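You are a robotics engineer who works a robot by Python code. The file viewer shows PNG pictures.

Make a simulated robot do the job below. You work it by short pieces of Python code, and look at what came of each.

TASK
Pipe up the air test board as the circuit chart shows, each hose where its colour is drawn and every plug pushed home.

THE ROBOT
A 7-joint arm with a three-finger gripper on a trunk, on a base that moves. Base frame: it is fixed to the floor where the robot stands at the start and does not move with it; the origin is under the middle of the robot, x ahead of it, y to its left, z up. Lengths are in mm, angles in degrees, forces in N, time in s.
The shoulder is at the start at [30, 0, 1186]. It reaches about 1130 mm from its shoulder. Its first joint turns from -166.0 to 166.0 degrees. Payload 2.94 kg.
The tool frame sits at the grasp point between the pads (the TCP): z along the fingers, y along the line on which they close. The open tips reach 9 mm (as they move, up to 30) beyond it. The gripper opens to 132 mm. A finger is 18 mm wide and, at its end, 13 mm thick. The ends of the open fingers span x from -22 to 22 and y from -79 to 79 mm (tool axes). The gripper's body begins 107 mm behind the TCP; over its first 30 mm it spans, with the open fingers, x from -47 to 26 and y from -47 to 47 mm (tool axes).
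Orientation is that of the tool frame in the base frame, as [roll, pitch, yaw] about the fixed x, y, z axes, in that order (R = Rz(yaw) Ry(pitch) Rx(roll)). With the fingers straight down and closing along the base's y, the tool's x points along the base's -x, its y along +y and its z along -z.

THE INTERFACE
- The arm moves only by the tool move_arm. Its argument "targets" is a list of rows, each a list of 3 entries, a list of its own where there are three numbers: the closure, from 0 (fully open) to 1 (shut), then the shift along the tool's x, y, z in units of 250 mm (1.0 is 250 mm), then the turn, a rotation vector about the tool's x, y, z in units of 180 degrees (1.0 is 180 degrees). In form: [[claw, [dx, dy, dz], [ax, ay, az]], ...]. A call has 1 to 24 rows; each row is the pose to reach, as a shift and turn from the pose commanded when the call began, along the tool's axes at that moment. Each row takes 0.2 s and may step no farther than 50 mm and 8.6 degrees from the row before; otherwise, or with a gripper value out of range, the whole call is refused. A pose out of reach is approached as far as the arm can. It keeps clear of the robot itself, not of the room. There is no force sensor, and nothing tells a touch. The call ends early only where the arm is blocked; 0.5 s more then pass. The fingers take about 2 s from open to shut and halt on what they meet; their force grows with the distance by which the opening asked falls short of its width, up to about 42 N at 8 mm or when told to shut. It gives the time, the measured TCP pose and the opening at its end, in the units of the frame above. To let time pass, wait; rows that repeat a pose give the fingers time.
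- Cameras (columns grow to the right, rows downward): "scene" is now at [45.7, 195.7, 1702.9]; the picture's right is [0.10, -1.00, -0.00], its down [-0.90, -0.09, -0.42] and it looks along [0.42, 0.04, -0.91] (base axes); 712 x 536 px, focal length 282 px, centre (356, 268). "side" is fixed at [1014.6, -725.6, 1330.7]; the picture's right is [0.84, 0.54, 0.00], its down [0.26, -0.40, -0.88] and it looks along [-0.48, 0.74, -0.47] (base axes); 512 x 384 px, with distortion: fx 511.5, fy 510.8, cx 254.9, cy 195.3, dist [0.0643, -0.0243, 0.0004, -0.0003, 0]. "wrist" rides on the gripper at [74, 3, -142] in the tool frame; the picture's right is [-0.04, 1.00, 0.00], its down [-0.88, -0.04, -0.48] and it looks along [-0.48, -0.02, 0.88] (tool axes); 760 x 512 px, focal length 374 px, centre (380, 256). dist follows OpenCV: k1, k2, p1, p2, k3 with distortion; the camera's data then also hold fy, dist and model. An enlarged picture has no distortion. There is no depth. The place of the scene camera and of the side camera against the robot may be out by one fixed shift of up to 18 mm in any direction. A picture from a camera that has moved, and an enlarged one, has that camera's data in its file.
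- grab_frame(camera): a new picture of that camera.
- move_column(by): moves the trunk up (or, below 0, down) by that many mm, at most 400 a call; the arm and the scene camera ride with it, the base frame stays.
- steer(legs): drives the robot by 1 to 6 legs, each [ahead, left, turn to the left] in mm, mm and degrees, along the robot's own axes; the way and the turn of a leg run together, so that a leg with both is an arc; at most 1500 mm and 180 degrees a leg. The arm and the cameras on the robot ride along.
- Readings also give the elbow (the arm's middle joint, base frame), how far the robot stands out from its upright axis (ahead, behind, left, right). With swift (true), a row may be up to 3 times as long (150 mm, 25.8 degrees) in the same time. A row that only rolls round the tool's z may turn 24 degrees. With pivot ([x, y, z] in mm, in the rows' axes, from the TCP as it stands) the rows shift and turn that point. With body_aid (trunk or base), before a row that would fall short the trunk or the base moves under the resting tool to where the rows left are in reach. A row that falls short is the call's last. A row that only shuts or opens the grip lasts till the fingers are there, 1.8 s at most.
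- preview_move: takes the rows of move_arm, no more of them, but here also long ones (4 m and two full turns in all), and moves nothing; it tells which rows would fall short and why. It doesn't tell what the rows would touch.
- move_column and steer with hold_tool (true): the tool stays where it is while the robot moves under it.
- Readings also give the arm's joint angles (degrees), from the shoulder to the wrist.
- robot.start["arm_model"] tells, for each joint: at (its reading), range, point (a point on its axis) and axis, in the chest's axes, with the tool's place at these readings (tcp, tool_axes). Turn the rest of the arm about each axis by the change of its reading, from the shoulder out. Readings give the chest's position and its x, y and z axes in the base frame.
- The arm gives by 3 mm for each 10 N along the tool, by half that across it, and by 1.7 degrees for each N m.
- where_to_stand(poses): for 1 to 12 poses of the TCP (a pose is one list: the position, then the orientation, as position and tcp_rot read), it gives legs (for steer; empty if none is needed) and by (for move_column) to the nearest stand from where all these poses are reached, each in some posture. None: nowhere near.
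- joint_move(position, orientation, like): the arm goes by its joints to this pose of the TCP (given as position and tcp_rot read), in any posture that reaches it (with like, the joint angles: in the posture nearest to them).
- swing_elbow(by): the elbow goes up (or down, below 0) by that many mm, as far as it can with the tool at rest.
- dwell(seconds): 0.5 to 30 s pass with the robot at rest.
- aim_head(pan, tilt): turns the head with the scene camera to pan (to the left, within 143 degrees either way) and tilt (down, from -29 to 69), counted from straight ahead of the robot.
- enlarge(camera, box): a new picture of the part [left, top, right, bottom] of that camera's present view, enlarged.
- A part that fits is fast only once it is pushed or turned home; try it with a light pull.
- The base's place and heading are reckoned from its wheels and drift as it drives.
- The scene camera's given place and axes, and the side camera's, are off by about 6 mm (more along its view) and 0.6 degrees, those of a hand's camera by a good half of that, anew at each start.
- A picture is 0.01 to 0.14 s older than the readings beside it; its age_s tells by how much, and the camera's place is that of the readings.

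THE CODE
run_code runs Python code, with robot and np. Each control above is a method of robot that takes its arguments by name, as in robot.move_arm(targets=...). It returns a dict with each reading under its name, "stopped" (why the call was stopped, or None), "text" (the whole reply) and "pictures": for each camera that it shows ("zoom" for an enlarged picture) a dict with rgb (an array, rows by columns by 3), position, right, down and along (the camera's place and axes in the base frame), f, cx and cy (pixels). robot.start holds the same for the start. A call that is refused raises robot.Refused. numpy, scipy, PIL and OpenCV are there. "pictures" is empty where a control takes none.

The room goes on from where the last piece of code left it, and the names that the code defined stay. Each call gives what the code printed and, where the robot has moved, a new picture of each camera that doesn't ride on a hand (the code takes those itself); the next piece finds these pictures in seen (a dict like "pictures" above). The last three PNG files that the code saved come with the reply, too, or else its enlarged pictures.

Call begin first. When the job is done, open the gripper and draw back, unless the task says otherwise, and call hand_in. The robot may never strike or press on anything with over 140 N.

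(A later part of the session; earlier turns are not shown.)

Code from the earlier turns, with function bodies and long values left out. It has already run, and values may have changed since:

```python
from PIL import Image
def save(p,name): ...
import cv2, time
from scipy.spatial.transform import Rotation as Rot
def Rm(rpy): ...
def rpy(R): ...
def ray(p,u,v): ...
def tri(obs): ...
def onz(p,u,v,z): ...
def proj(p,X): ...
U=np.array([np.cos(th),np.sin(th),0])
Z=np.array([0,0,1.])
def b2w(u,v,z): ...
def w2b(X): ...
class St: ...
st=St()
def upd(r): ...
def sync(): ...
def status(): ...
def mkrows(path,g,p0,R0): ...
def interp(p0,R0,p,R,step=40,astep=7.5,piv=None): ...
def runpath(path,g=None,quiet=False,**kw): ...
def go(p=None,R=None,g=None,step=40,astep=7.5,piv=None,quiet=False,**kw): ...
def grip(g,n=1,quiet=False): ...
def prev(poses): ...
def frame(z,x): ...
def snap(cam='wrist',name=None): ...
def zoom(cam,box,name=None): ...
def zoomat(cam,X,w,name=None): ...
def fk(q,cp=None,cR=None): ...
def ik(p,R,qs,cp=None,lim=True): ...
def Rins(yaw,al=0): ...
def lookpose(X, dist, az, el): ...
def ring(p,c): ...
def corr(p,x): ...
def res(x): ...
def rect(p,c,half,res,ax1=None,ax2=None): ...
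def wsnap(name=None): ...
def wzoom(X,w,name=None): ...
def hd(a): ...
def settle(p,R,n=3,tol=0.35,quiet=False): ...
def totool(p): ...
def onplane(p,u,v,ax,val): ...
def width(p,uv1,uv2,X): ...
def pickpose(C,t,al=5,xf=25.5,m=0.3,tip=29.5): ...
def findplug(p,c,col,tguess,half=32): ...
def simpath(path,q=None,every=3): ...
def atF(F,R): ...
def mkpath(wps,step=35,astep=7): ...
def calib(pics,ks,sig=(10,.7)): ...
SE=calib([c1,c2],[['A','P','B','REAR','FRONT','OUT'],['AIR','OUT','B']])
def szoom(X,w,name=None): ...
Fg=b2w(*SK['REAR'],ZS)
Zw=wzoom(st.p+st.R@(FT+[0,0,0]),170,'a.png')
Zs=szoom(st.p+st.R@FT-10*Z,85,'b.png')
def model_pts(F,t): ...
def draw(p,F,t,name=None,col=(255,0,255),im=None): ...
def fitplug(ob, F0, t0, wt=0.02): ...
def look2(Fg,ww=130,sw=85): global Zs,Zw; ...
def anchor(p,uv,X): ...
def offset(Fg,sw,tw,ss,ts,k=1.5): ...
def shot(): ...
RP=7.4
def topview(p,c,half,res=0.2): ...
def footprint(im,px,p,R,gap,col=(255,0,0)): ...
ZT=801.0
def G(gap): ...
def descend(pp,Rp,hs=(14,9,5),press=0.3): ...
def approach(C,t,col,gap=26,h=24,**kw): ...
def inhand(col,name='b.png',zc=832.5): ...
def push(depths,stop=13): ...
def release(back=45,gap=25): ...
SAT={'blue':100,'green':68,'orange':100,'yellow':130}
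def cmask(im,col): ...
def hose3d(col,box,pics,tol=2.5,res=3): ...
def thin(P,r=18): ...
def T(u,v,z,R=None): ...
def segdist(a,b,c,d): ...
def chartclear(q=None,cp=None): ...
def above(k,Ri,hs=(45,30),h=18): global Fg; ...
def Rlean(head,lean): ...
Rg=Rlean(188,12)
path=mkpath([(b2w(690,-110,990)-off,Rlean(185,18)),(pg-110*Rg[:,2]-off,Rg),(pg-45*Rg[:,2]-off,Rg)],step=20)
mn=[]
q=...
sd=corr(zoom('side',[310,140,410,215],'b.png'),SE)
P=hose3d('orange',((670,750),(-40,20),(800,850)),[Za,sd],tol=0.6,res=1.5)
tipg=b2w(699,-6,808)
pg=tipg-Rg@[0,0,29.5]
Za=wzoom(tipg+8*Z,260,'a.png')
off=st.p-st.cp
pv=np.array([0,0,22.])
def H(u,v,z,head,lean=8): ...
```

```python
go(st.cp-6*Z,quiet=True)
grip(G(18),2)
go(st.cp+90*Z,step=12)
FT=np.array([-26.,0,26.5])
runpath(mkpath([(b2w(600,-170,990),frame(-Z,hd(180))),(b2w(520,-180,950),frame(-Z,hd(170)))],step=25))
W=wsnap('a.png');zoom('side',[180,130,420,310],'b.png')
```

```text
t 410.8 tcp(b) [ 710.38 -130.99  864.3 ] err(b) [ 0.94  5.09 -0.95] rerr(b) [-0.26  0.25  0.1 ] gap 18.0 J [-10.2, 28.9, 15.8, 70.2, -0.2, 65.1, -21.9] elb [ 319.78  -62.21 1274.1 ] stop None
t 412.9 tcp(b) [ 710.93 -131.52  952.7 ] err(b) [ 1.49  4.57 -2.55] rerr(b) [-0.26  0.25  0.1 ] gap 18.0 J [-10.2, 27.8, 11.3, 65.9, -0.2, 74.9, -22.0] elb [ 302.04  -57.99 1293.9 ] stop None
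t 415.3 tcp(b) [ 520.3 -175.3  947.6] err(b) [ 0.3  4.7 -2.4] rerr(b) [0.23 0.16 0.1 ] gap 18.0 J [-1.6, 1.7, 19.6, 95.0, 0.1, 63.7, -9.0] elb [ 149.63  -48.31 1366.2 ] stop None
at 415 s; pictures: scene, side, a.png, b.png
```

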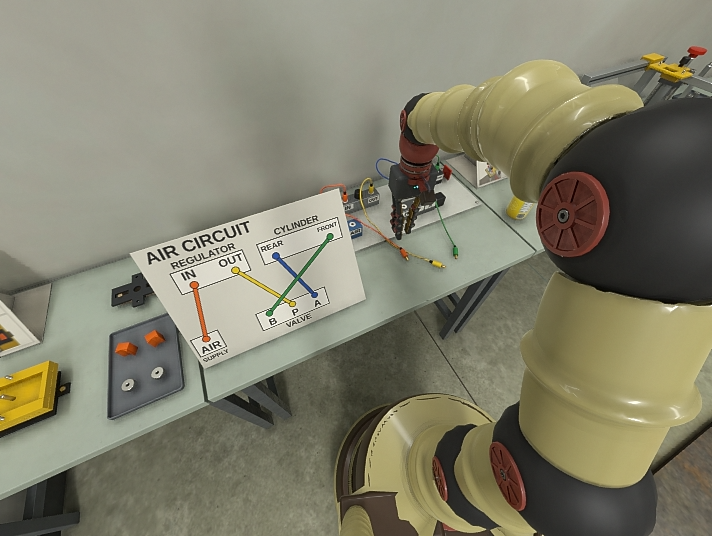

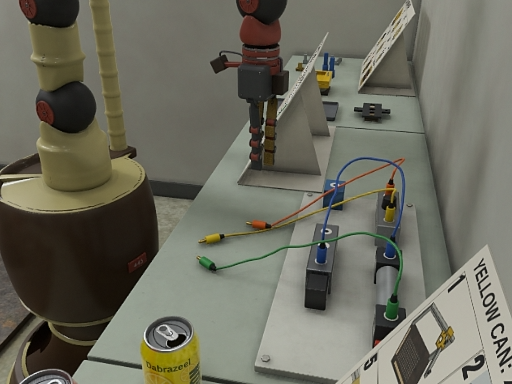

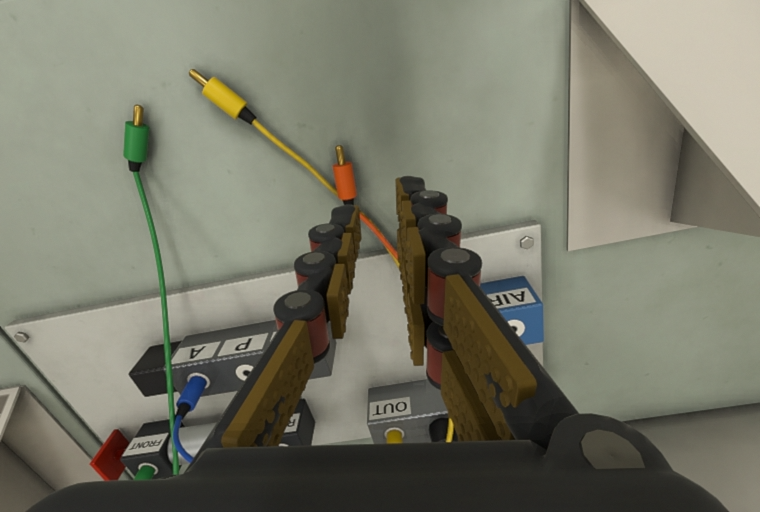

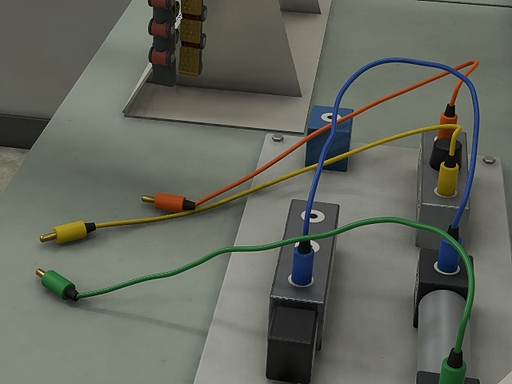

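```python
go(b2w(510,-205,900),frame(-Z,hd(180)),g=G(45))
Za=wzoom(b2w(520,-210,808),260,'b.png')
C,t=findplug(Za,b2w(520,-208,ZT+RP),'orange',-U,half=30)
im,px=topview(Za,C,60)
R1=frame(-Z,t);p1=C+13*t-R1@np.array([0,0,22.4]);footprint(im,px,p1,R1,22)
Image.fromarray(im).save('a.png')
```

```text
t 416.3 tcp(b) [ 511.44 -199.53  897.8 ] err(b) [ 1.44  5.47 -2.2 ] rerr(b) [-0.1 -0.   0. ] gap 44.9 J [1.2, 2.6, 22.6, 97.3, 0.0, 57.2, -21.5] elb [ 161.05  -65.01 1355.  ] stop None
plug centre [ 527.2  -204.43  808.4 ] heading 175.0 size 30.3 15.3
at 416 s; pictures: scene, side, b.png, a.png
```

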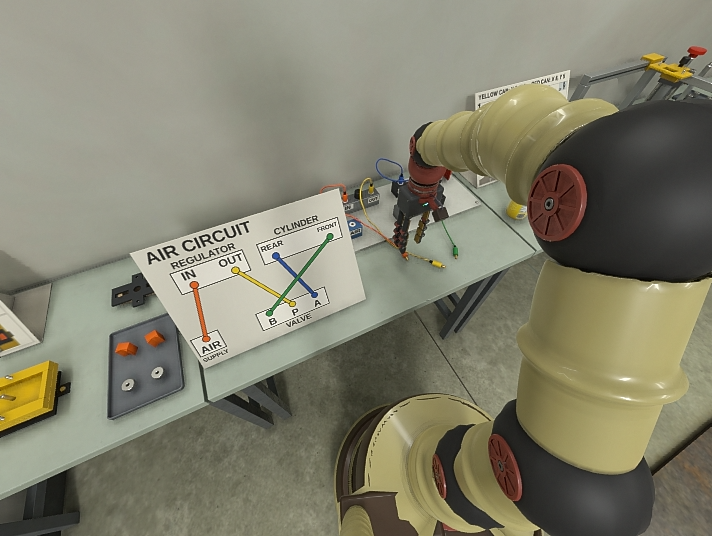

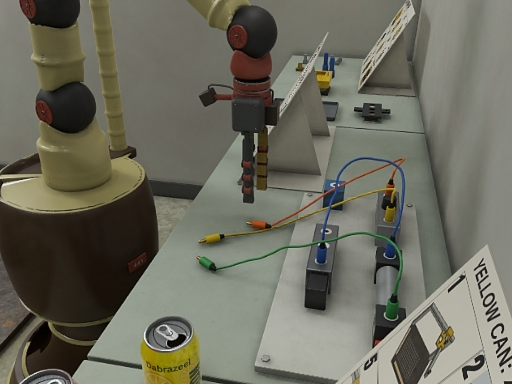

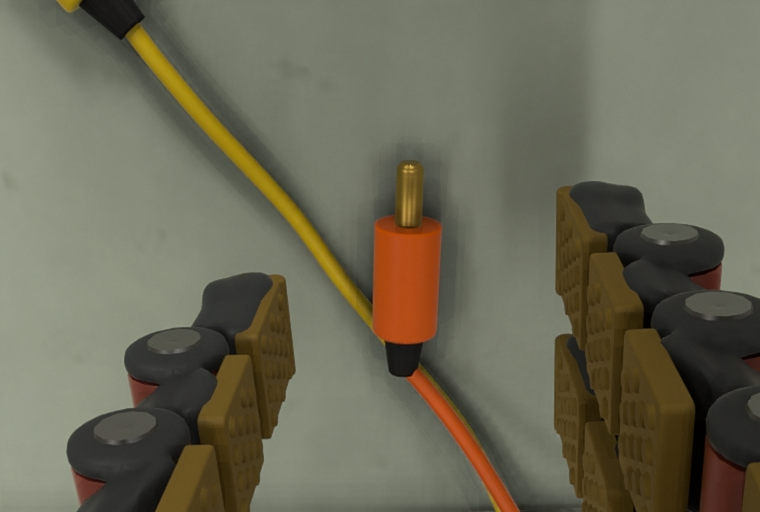

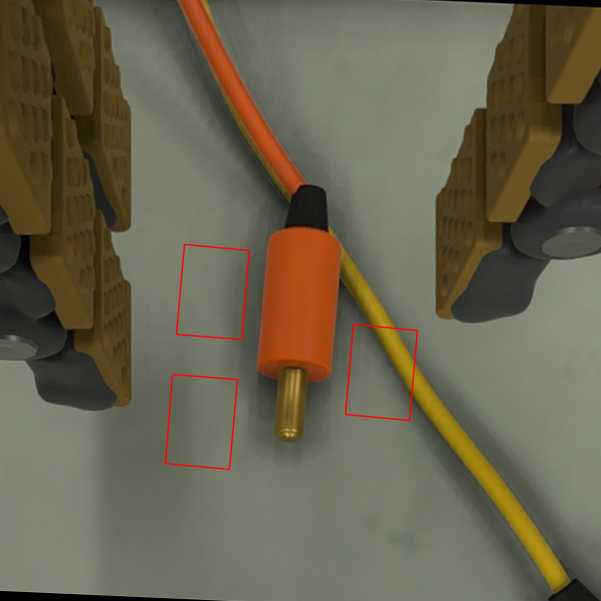

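```python
C,t=findplug(W,onz(W,223,97,ZT+RP),'yellow',hd(212),half=28)
go(b2w(480,-250,930),frame(-Z,hd(100)),quiet=True)
C,t=approach(C,t,'yellow',gap=25)
pp,Rp=pickpose(C,t,m=0.0,xf=25.0)
descend(pp,Rp,press=0.8)
go(st.cp-0.6*Z)
f=inhand('yellow');status()
```

```text
plug centre [ 450.78 -271.45  808.4 ] heading -142.1 size 29.6 14.6
plug centre [ 453.08 -273.51  808.4 ] heading -138.9 size 29.4 11.1
descended: miss [ 0.63 -1.96 -1.01] offs [ 0.78  5.17 -2.92] now [ 1.42  3.21 -3.12]
t 425.9 tcp(b) [ 464.27 -265.67  831.  ] err(b) [ 1.28  3.69 -2.82] rerr(b) [-0.   -0.   -0.08] gap 25.0 J [7.6, 4.2, 27.2, 99.3, -6.0, 50.9, 114.9] elb [ 175.61  -87.03 1341.  ] stop None
plug centre [ 452.04 -271.74  808.4 ] heading -142.8 size 30.3 12.6
F in tool [-23.97  -4.3   26.29] [-0.99 -0.07  0.09]
t 425.9 tcp(b) [ 464.27 -265.67  831.  ] err(b) [ 1.28  3.69 -2.82] rerr(b) [-0.   -0.   -0.08] gap 25.0 J [7.6, 4.2, 27.2, 99.3, -6.0, 50.9, 114.9] elb [ 175.61  -87.03 1341.  ] stop None
at 426 s; pictures: scene, side, a.png, b.png
```

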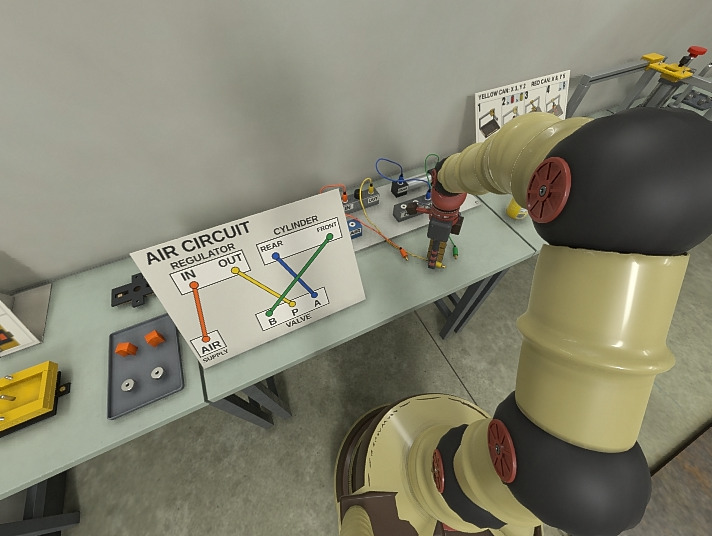

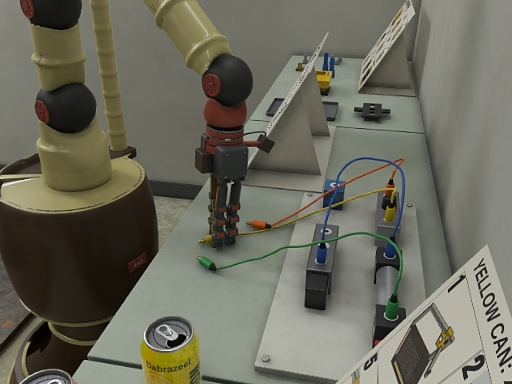

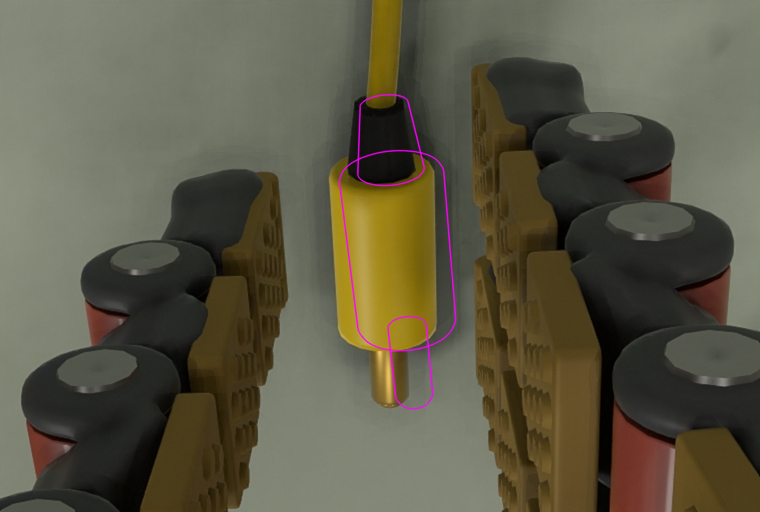

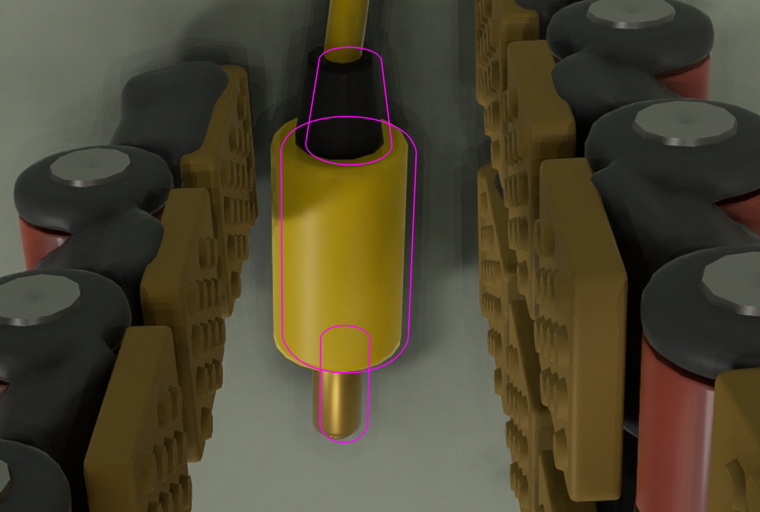

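```python
SAT['yellow']=135
Rp=Rot.from_rotvec(np.radians(-3.2)*Z).as_matrix()@st.cR
t=hd(-142.1)
go(st.cp-3.6*st.R[:,1]-1.2*t+1.5*Z,Rp,quiet=True);go(st.cp-1.9*Z,quiet=True)
f=inhand('yellow','a.png')
if abs(f[0]+25.2)>0.8: go(st.cp+(-25.2-f[0])*t,quiet=True)
grip(G(11),1,quiet=True);grip(1.0,2)
go(st.cp+20*Z)
Zf=wzoom(st.p+st.R@np.array([-13,0,26]),150,'b.png')
FT=np.array([-27.,0,26.6])
```

```text
plug centre [ 452.17 -270.61  808.4 ] heading -142.6 size 30.2 14.7
F in tool [-24.57   0.37  26.39] [-1.   -0.01  0.09]
t 429.3 tcp(b) [ 462.86 -262.27  830.9 ] err(b) [ 1.28  3.63 -2.52] rerr(b) [-0.04  0.22  0.01] gap 14.8 J [7.4, 4.2, 27.3, 99.3, -6.0, 51.3, 118.1] elb [ 179.7   -89.82 1340.  ] stop None
t 430.0 tcp(b) [ 461.89 -259.99  850.3 ] err(b) [ 0.31  5.91 -3.12] rerr(b) [-0.12  0.16  0.02] gap 14.8 J [7.3, 3.2, 26.2, 99.1, -5.8, 53.6, 117.9] elb [ 168.02  -85.08 1343.2 ] stop None
at 430 s; pictures: scene, side, a.png, b.png
```

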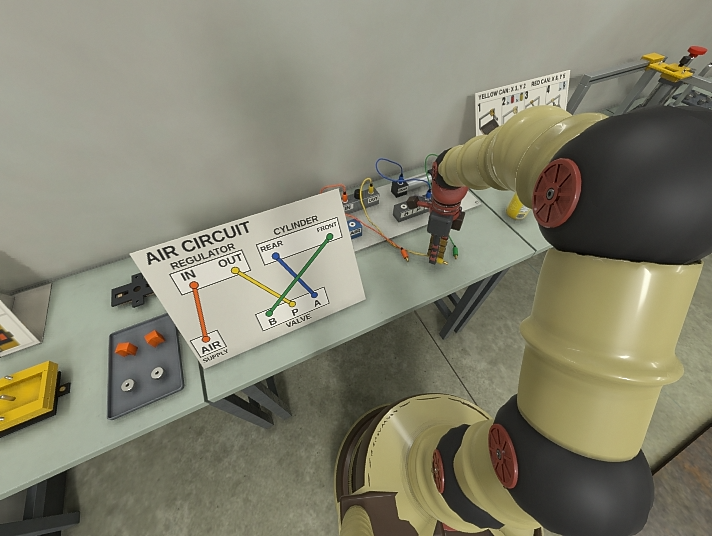

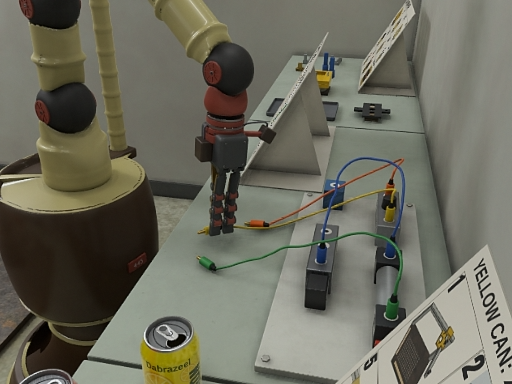

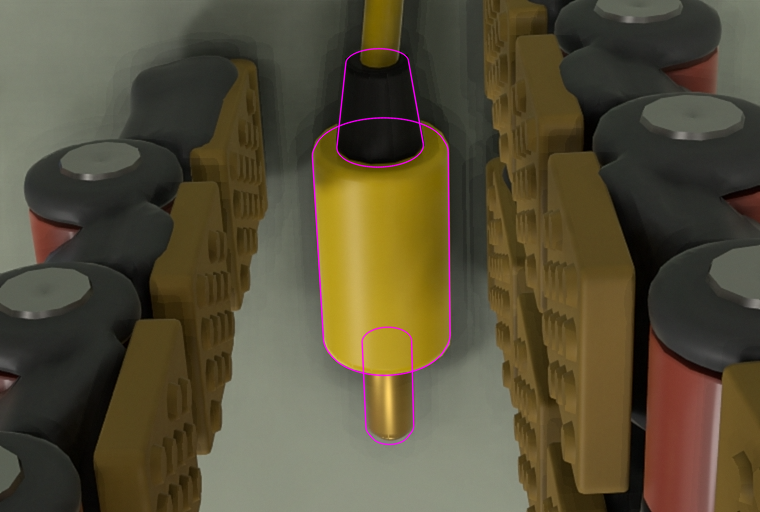

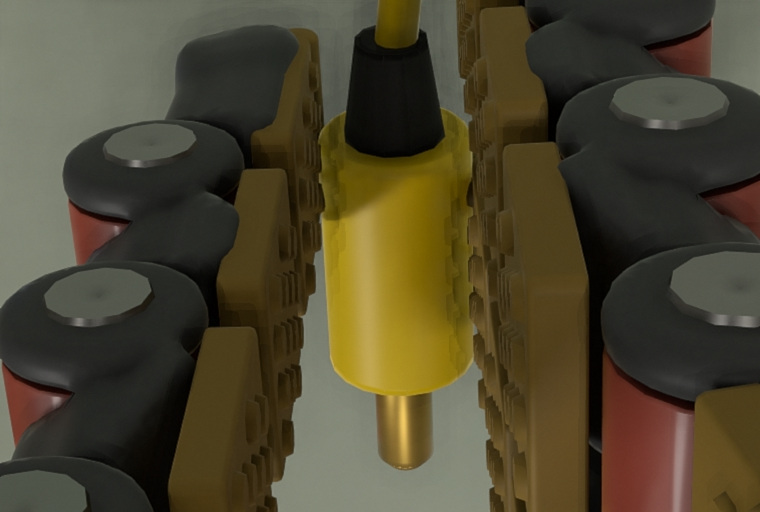

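```python
Ri=Rins(0,5)
runpath(mkpath([atF(b2w(440,-335,850),Rp),atF(b2w(470,-350,930),Rp)],step=15))
zoom('scene',[320,140,500,300],'a.png')
path=mkpath([atF(b2w(550,-335,950),Ri)],step=20,astep=5);simpath(path,every=5)
runpath(path)
W=wsnap('b.png');zoom('scene',[320,140,500,300],'c.png')
```

```text
t 432.8 tcp(b) [ 496.37 -328.19  951.9 ] err(b) [ 3.31  3.87 -2.25] rerr(b) [-0.04  0.22  0.01] gap 14.8 J [11.7, 8.8, 18.6, 86.1, -5.1, 68.2, 111.9] elb [ 175.   -101.95 1351.  ] stop None
0 [ 14.   8.  19.  87.  -1.  66. 110.] 0.0 F [ 474. -349.  931.] wrist [ 494. -325. 1225.] elb [ 167. -103. 1350.]
5 [22.  1. 19. 96. 23. 52. 96.] 0.0 F [ 494. -345.  936.] wrist [ 405. -355. 1218.] elb [ 120.  -92. 1365.]
10 [ 30.  -2.  20. 107.  59.  46.  70.] 0.0 F [ 514. -342.  941.] wrist [ 325. -366. 1168.] elb [  95.  -87. 1370.]
15 [ 35.  -0.  21. 117.  97.  53.  40.] 0.0 F [ 534. -338.  946.] wrist [ 273. -357. 1084.] elb [  98. -106. 1364.]
19 [ 35.   6.  22. 123. 120.  70.  24.] 0.0 F [ 550. -335.  950.] wrist [ 259. -335. 1003.] elb [ 125. -145. 1346.]
t 437.3 tcp(b) [ 526.56 -331.9   976.1 ] err(b) [ 0.7   3.1  -3.12] rerr(b) [-0.02 -0.1   0.  ] gap 14.8 J [34.1, -13.2, 52.7, 105.7, 118.0, 66.4, 30.2] elb [ 101.63 -111.49 1317.2 ] stop None
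at 437 s; pictures: scene, side, a.png, b.png, c.png
```

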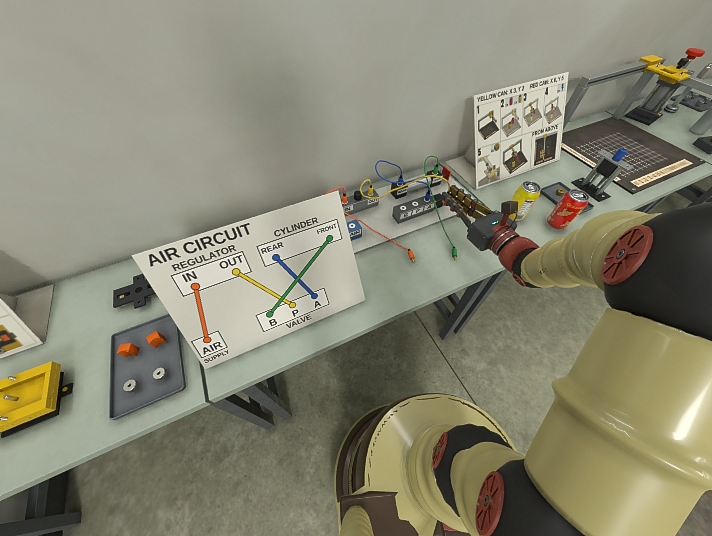

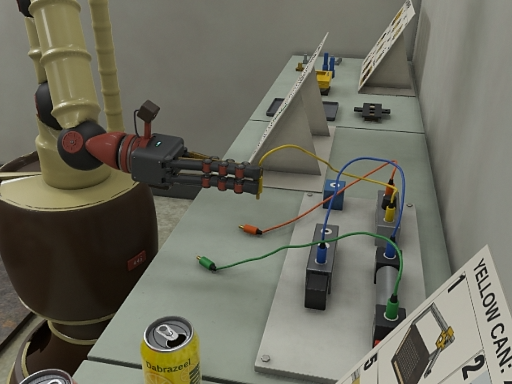

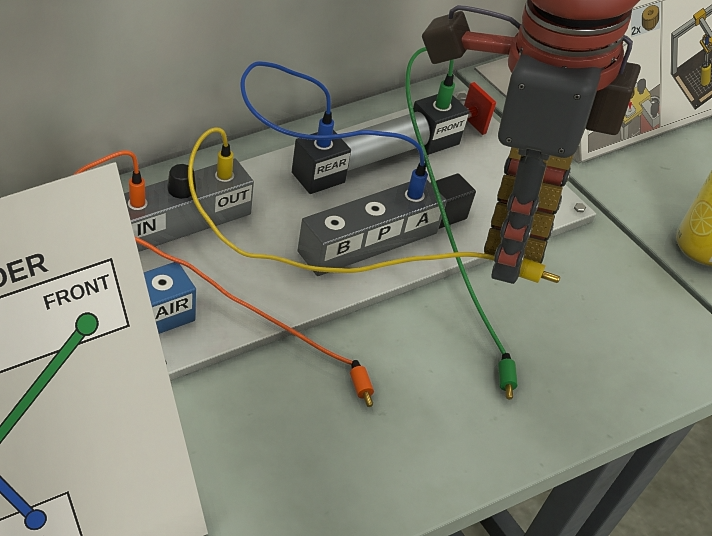

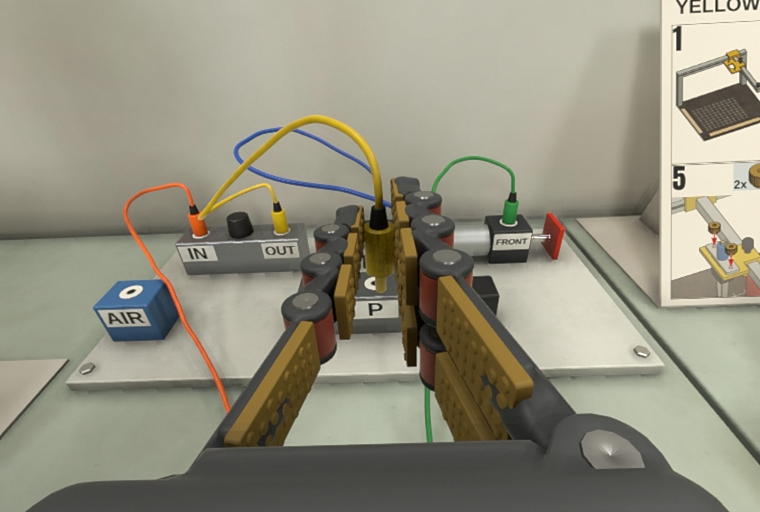

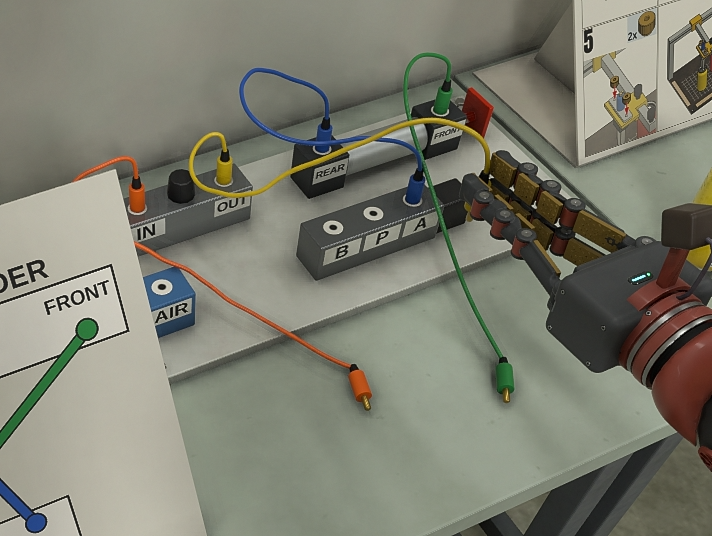

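```python
runpath(mkpath([atF(b2w(600,-322,890)-(st.p-st.cp),Ri),atF(b2w(640,-322,882)-(st.p-st.cp),Ri)],step=12))
W=wsnap('c.png')
above('P',Ri,hs=(26,22))
```

```text
t 440.1 tcp(b) [ 616.45 -321.22  910.1 ] err(b) [ 1.3   3.89 -4.23] rerr(b) [-0.02 -0.    0.  ] gap 14.8 J [23.9, -1.6, 56.3, 95.1, 129.7, 64.4, 22.8] elb [ 173.21 -151.18 1272.4 ] stop None
t 443.2 tcp(b) [ 634.52 -321.08  902.7 ] err(b) [ 1.72  4.31 -2.1 ] rerr(b) [-0.01 -0.    0.  ] gap 14.8 J [22.4, 0.6, 56.3, 92.8, 131.2, 63.8, 22.2] elb [ 185.97 -153.88 1263.4 ] stop None
F [-0.8   1.27 18.45]
at 443 s; pictures: scene, side, c.png, a.png, b.png
```

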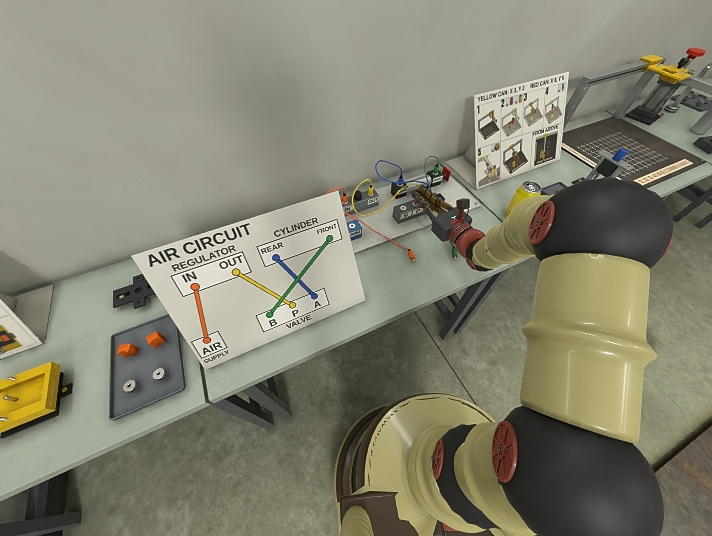

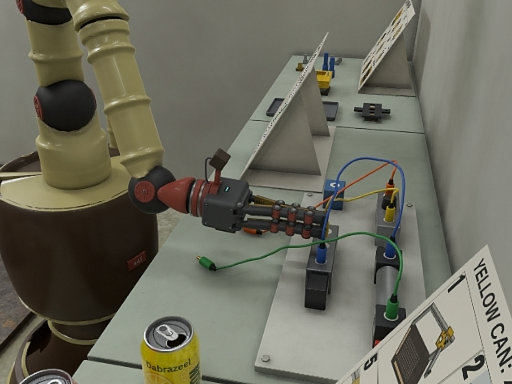

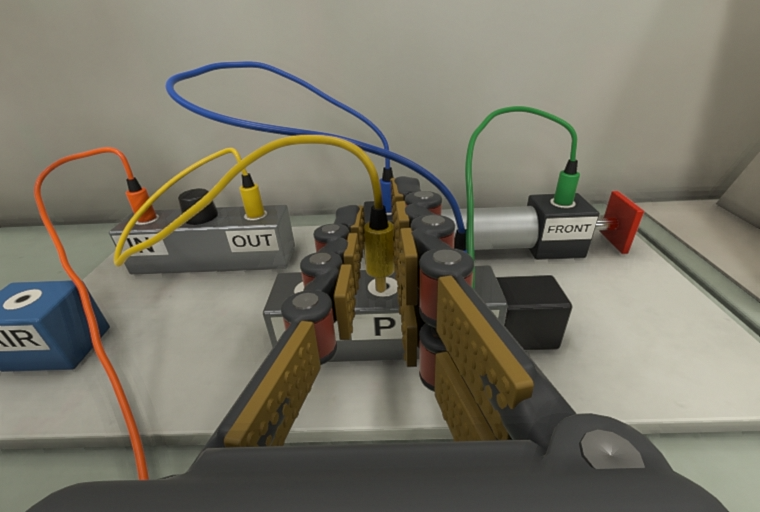

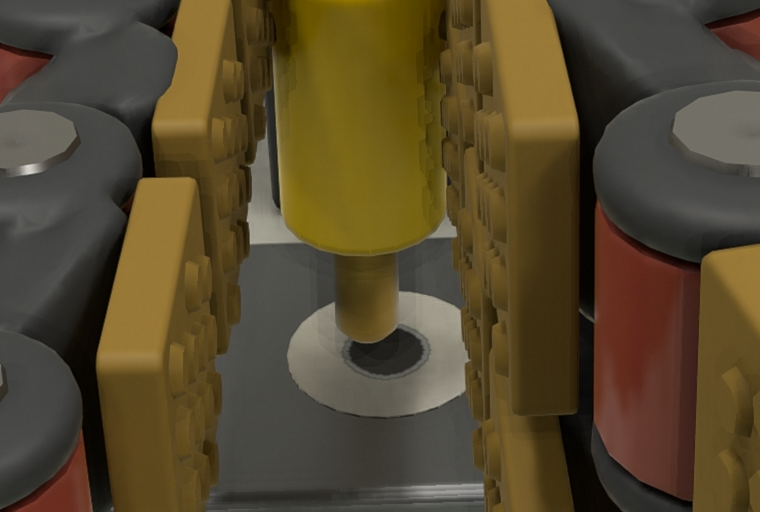

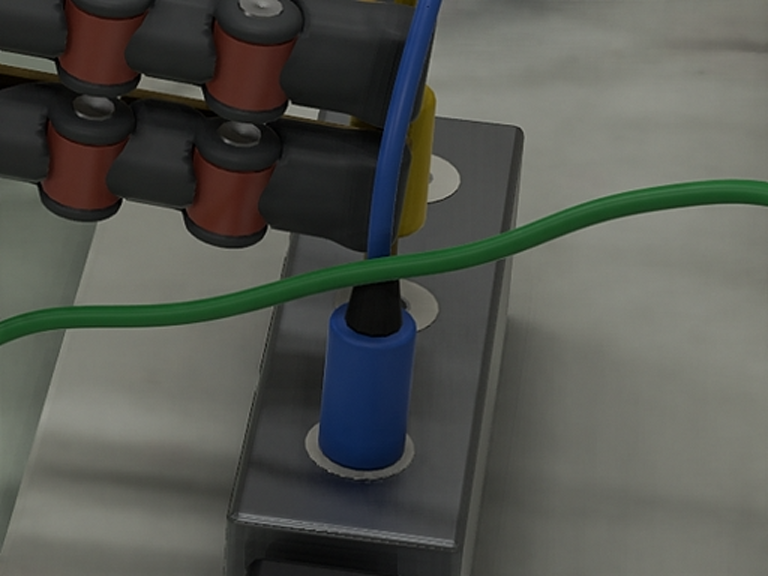

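```python
ss=proj(Zs,Fg)*1.5;print(ss,proj(Zs,Fg+9.5*U)*1.5)
aw=anchor(Zw,(386,351),Fg)
F,tt=fitplug([(aw,'body',[(273,40),(281,200),(445,200),(363,255)]),(aw,'tip',[(335,290),(399,290),(367,343)]),(Zs,'body',[(435/1.5,110/1.5),(428/1.5,210/1.5),(408/1.5,237/1.5)]),(Zs,'tip',[(398/1.5,245/1.5)])],Fg+18*Z,-Z,wt=0.1)
d=F+11*tt-Fg;print('F',w2b(F-Fg),'axis',w2b(tt),'ball',w2b(d))
draw(aw,F,tt,'a.png');Image.fromarray(cv2.resize(draw(Zs,F,tt),None,fx=1.5,fy=1.5)).save('b.png')
```

```text
[386.2  305.28] [438.68 311.72]
fit res [-0.   0.1 -0.1  0.   0.   0.1 -0.1 -0.1  0.2  0.1 -0.2]
F [-1.56  1.33 17.61] axis [ 0.    0.02 -1.  ] ball [-1.54  1.51  6.61]
at 443 s; pictures: a.png, b.png
```

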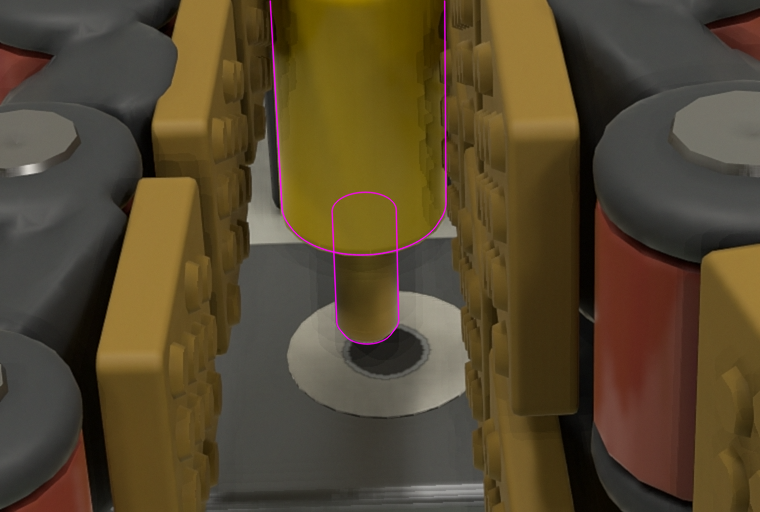

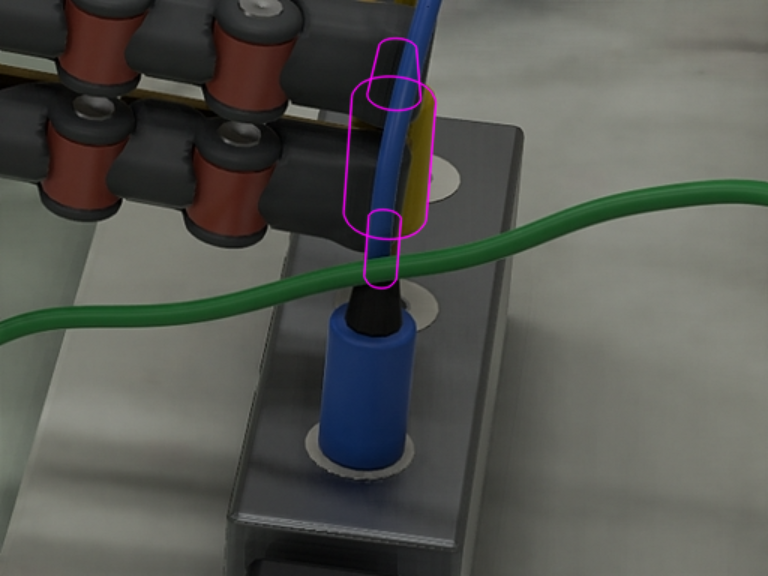

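```python
o0=st.p-st.cp
go(st.cp-d*[1,1,0]-(d[2]-4.5)*Z)
off0=(o0+st.p-st.cp)/2; cz0=st.cp[2]
push([3,6,9,12],stop=6)
```

```text
t 443.9 tcp(b) [ 635.47 -322.82  900.4 ] err(b) [ 1.14  4.07 -2.3 ] rerr(b) [ 0.  -0.   0.1] gap 14.8 J [22.3, 1.1, 56.4, 92.4, 131.3, 63.9, 22.1] elb [ 187.53 -155.41 1262.4 ] stop None
cmd 3 give [0.3 0.5 0.4] rot [ 0. -0. -0.] Fz 13.6
cmd 6 give [0.9 0.3 1.9] rot [ 0.  -0.1  0. ] Fz 12.2
cmd 9 give [-0.1  0.1  2.5] rot [-0.1 -0.4 -0.1] Fz 9.9
cmd 12 give [-0.  -1.4  1.7] rot [-0.  -0.3  0. ] Fz 6.1
at 446 s; pictures: scene, side, c.png
```

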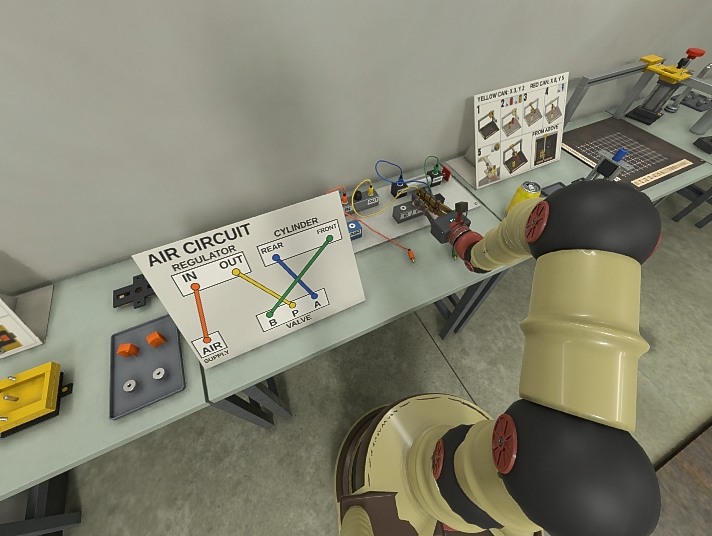

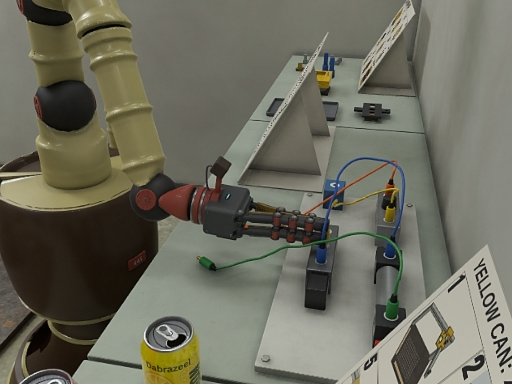

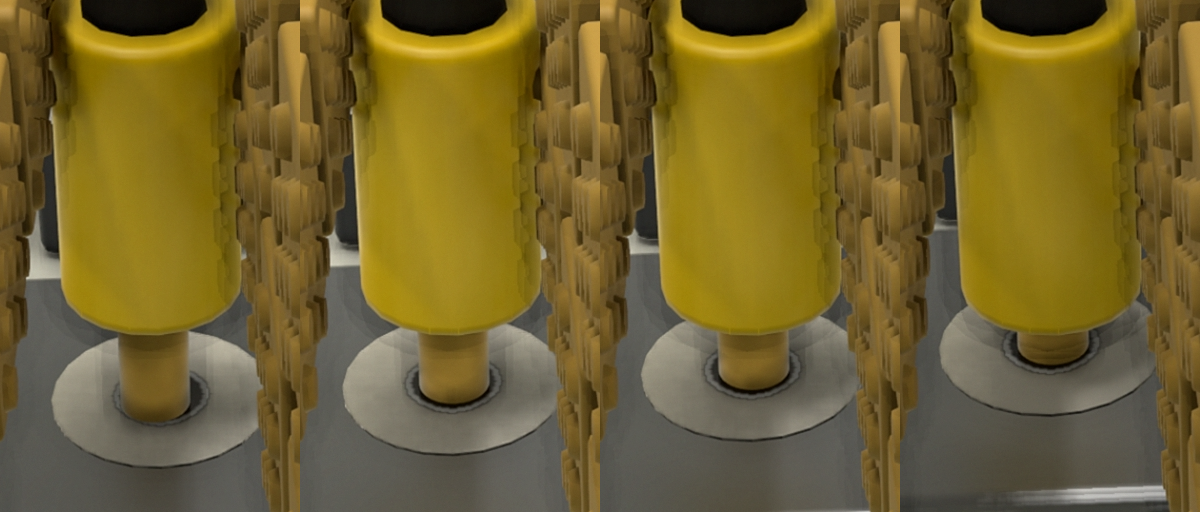

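```python
push([15,18,21,23,25,27],stop=10.5)
look2(Fg)
```

```text
cmd 15 give [ 0.3 -0.5  3.4] rot [-0.1 -0.4  0.1] Fz 4.8
cmd 18 give [0.2 1.  6.2] rot [-0.1 -0.8  0.1] Fz 4.8
cmd 21 give [-0.1 -0.4  5.4] rot [-0.  -0.7  0.2] Fz 0.9
cmd 23 give [-0.2 -0.4  7.3] rot [-0.1 -0.8  0.1] Fz 0.9
cmd 25 give [-0.1 -0.4  9.1] rot [-0.2 -1.2  0.2] Fz 0.9
cmd 27 give [-0.1 -0.4 11. ] rot [-0.2 -1.1  0.2] Fz 0.7
at 449 s; pictures: scene, side, c.png, a.png, b.png
```

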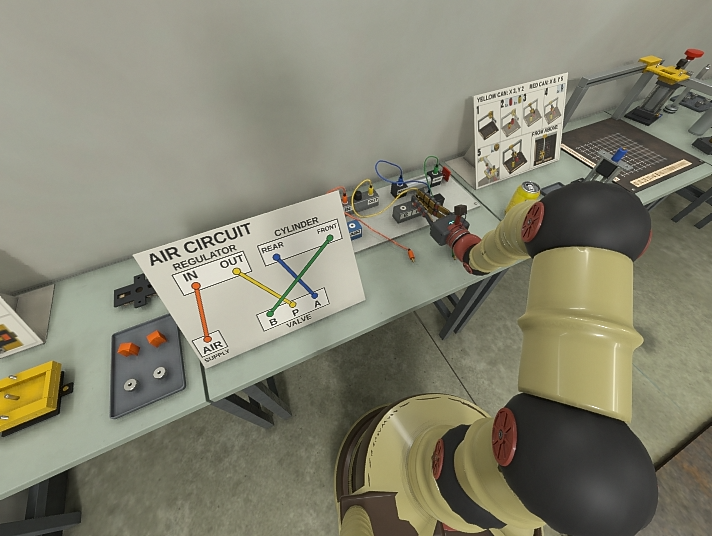

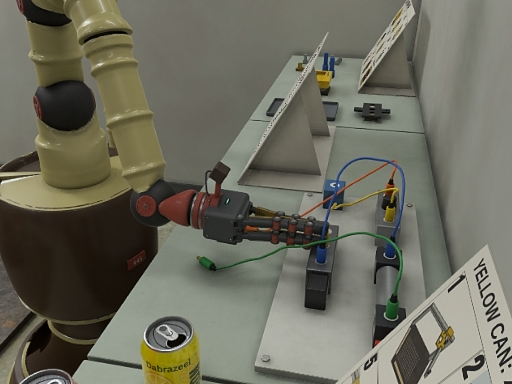

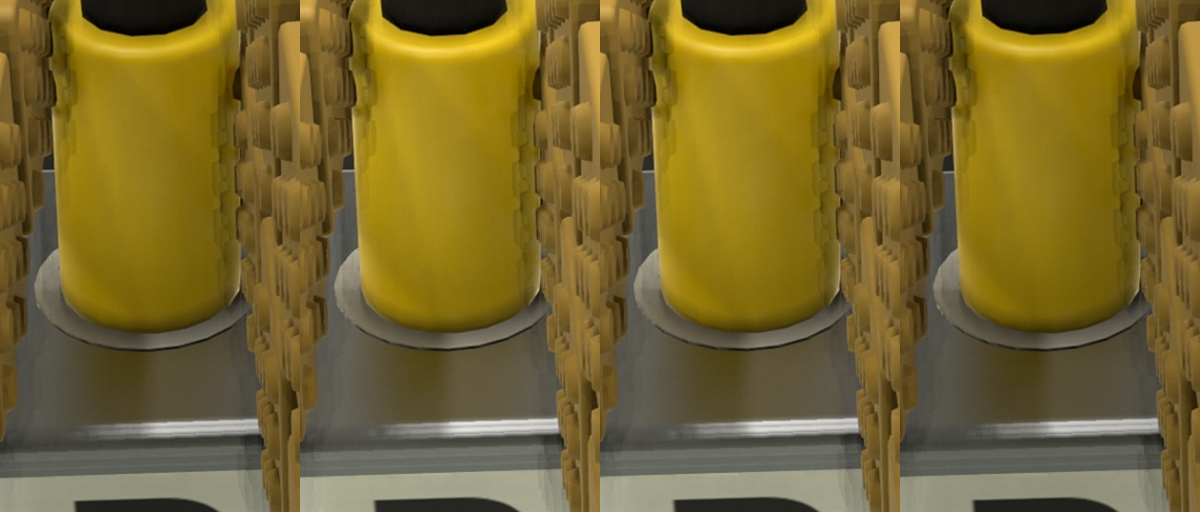

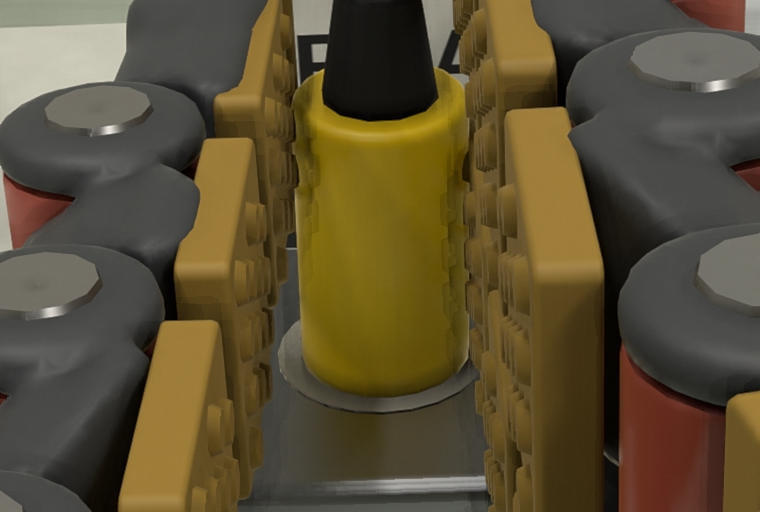

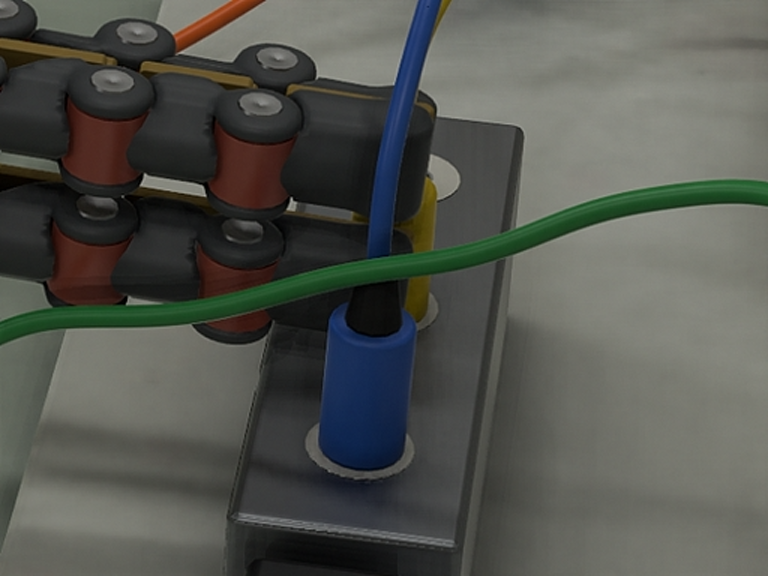

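```python
release(gap=23)
FT=np.array([-26.,0,26.5])
runpath(mkpath([atF(b2w(580,-318,900),Ri),atF(b2w(540,-300,960),Ri),atF(b2w(490,-300,960),frame(-Z,hd(60)))],step=25),g=G(40))
W=wsnap('b.png');zoom('scene',[320,140,500,300],'c.png')
```

```text
pull: rose 0.2 give [ 1.  -0.2 -3.9]
t 452.6 tcp(b) [ 592.08 -321.37  888.  ] err(b) [ 2.75  5.52 -1.7 ] rerr(b) [-0.03 -0.1  -0.2 ] gap 23.3 J [26.3, -1.3, 58.3, 96.5, 128.7, 67.8, 20.3] elb [ 168.38 -160.49 1264.9 ] stop None
t 457.9 tcp(b) [ 504.53 -272.99  984.  ] err(b) [ 1.53  4.49 -2.5 ] rerr(b) [-0.21  0.24 -0.  ] gap 40.4 J [8.6, 4.3, 18.1, 88.9, -0.2, 68.6, 91.2] elb [ 149.38  -78.39 1366.8 ] stop None
at 458 s; pictures: scene, side, a.png, b.png, c.png
```

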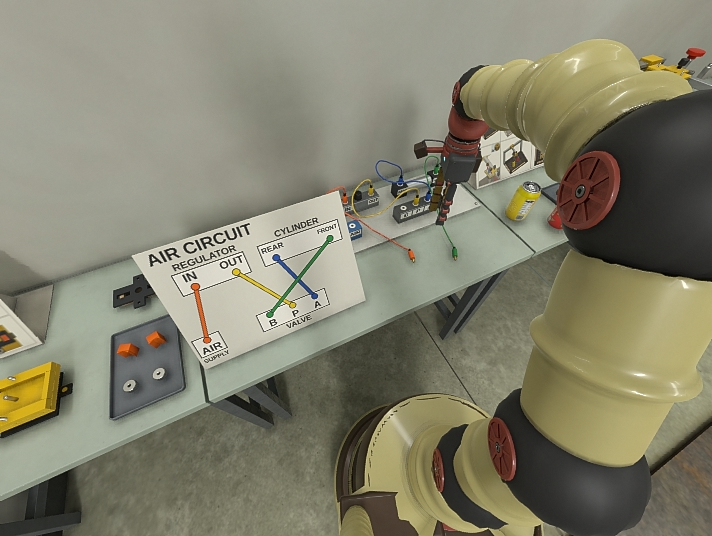

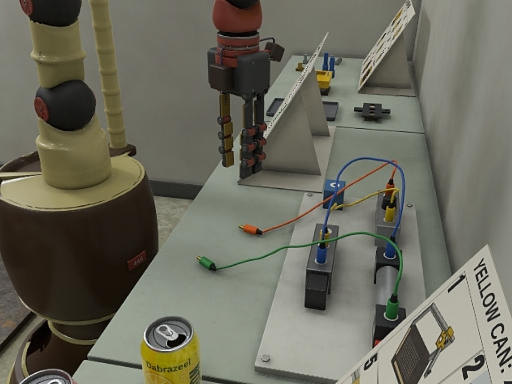

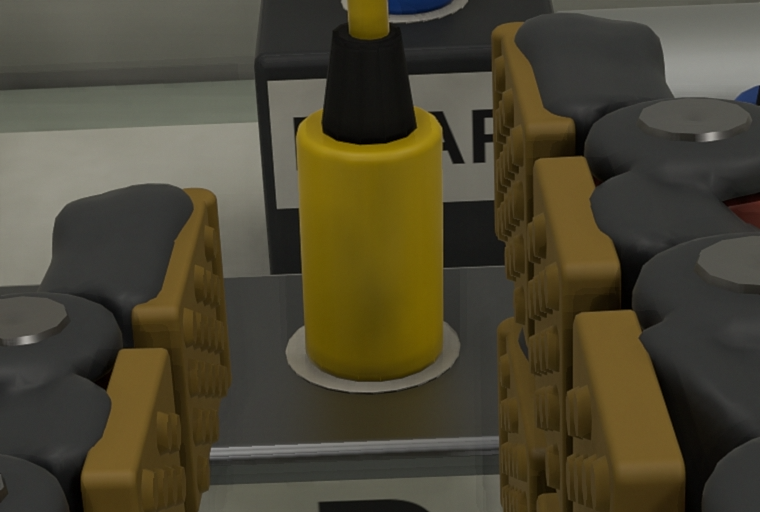

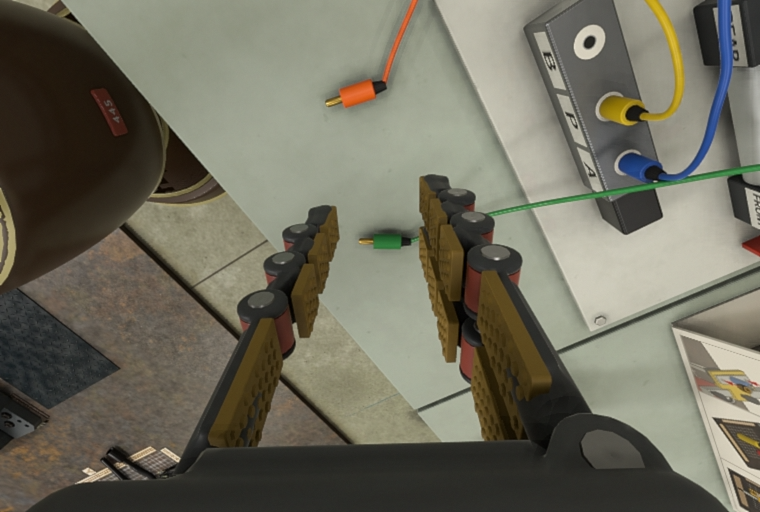

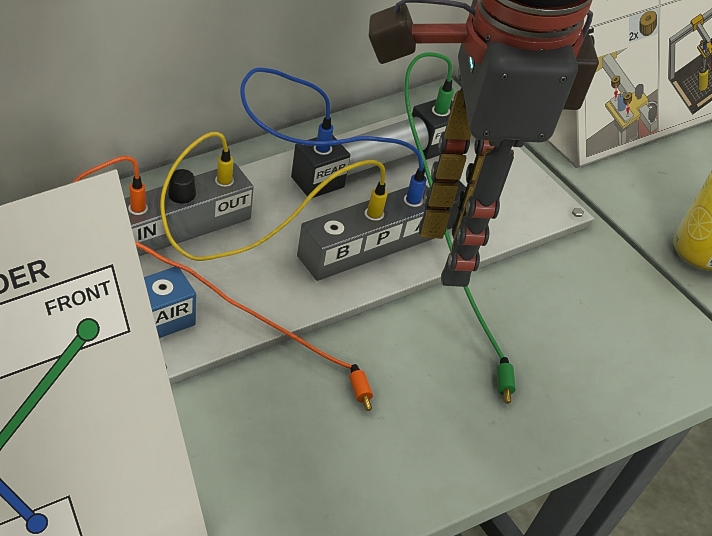

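```python
C,t=findplug(W,onz(W,357,94,ZT+RP),'orange',-U,half=28)
Cg,tg=findplug(W,onz(W,388,241,ZT+RP),'green',hd(150),half=28)
for c,tt in ((C,t),(Cg,tg)):
  for dy in (0,5,10):
    pp,Rp=pickpose(c,Rot.from_rotvec(np.radians(dy)*Z).apply(tt),m=0,xf=25)
    q,e=ik(pp,Rp,[5,4,27,99,0,50,160]);print(dy,q.round(0),round(e,1))
```

```text
plug centre [ 514.76 -225.41  808.4 ] heading 164.3 size 29.7 15.4
plug centre [ 466.64 -347.82  808.4 ] heading 147.4 size 28.2 17.0
0 [  3.  10.  30.  87.  -0.  57. 172.] 2.2
5 [  3.  12.  27.  90.  -1.  57. 168.] 0.0
10 [  2.  12.  27.  90.  -2.  57. 164.] 0.0
0 [ 18.  27.   3. 100.   1.  55. 172.] 11.1
5 [ 17.  15.  26.  86.  -1.  58. 171.] 0.0
10 [ 16.  14.  26.  86.  -1.  58. 167.] 0.0
at 458 s; pictures: none, as the robot has not moved
```

```python
def turnplug(C,t,col,newhead,name):
    R1=frame(-Z,t);p1=C+12*t;p1[2]=ZT+29.5+0.6
    go(p1+70*Z-(st.p-st.cp),R1,g=G(26),quiet=True)
    go(p1+24*Z-(st.p-st.cp),R1,quiet=True)
    Za=wzoom(C,200);C,t=findplug(Za,C,col,t,half=28);im1=draw(Za,C+13*t,t)
    R1=frame(-Z,t);p1=C+12*t;p1[2]=ZT+29.5+0.6
    descend(p1,R1,press=0)
    grip(G(11),1,quiet=True);grip(1.0,1)
    go(st.cp+5*Z,quiet=True)
    pv=np.array([-35.,0,22.4]);piv=st.cp+st.cR@pv
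    R2=frame(-Z,hd(newhead))
    go(piv-R2@pv,R2,piv=pv,astep=5,quiet=True)
    go(st.cp-4.7*Z,quiet=True)
    grip(G(26),2,quiet=True)
    C=st.p-12*hd(newhead);C[2]=ZT+RP
    go(st.cp+45*Z,step=20)
    Za=wzoom(C,240);C,t=findplug(Za,C,col,hd(newhead),half=32)
    Image.fromarray(np.hstack([im1[:,180:580],draw(Za,C+13*t,t)[:,130:630]])).save(name)
    go(st.cp+30*Z,quiet=True)
    return C,t
Cg,tg=turnplug(Cg,tg,'green',188,'a.png')
C,t=turnplug(C,t,'orange',208,'b.png')
zoom('scene',[320,140,500,300],'c.png')
```

```text
plug centre [ 465.73 -348.77  808.4 ] heading 146.8 size 29.9 14.8
descended: miss [-1.42 -1.23 -0.2 ] offs [ 1.55  3.76 -2.05] now [ 0.13  2.53 -2.25]
t 466.1 tcp(b) [ 455.12 -343.43  831.8 ] err(b) [ 0.99  2.54 -1.35] rerr(b) [ 0.03 -0.14  0.21] gap 14.8 J [17.8, 7.7, 27.1, 95.0, 0.3, 49.9, -5.2] elb [ 176.83 -130.45 1333.2 ] stop None
t 471.5 tcp(b) [ 449.62 -366.66  876.6 ] err(b) [ 0.86  3.34 -1.85] rerr(b) [ 0.09  0.11 -0.  ] gap 26.3 J [20.1, 7.4, 24.3, 92.2, 0.1, 56.0, -48.5] elb [ 165.77 -129.77 1344.2 ] stop None
plug centre [ 462.82 -365.64  808.4 ] heading -175.4 size 29.3 14.8
plug centre [ 516.12 -226.25  808.4 ] heading 164.1 size 30.9 15.0
descended: miss [-0.5   0.35  1.  ] offs [ 0.85  4.72 -1.47] now [ 0.34  5.07 -0.47]
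t 479.3 tcp(b) [ 504.33 -222.49  832.2 ] err(b) [ 0.6   5.19 -0.37] rerr(b) [-0.33  0.3  -0.05] gap 15.1 J [3.7, 5.3, 28.1, 97.4, -0.3, 49.1, -7.8] elb [ 190.9   -82.88 1340.7 ] stop None
t 484.8 tcp(b) [ 507.7  -248.26  875.  ] err(b) [ 1.22  5.46 -2.87] rerr(b) [-0.22 -0.01  0.  ] gap 26.0 J [6.1, 5.0, 25.3, 94.6, -0.1, 54.7, -54.4] elb [ 178.26  -84.49 1349.3 ] stop None
plug centre [ 517.67 -243.17  808.4 ] heading -151.4 size 30.7 15.1
at 485 s; pictures: scene, side, a.png, b.png, c.png
```

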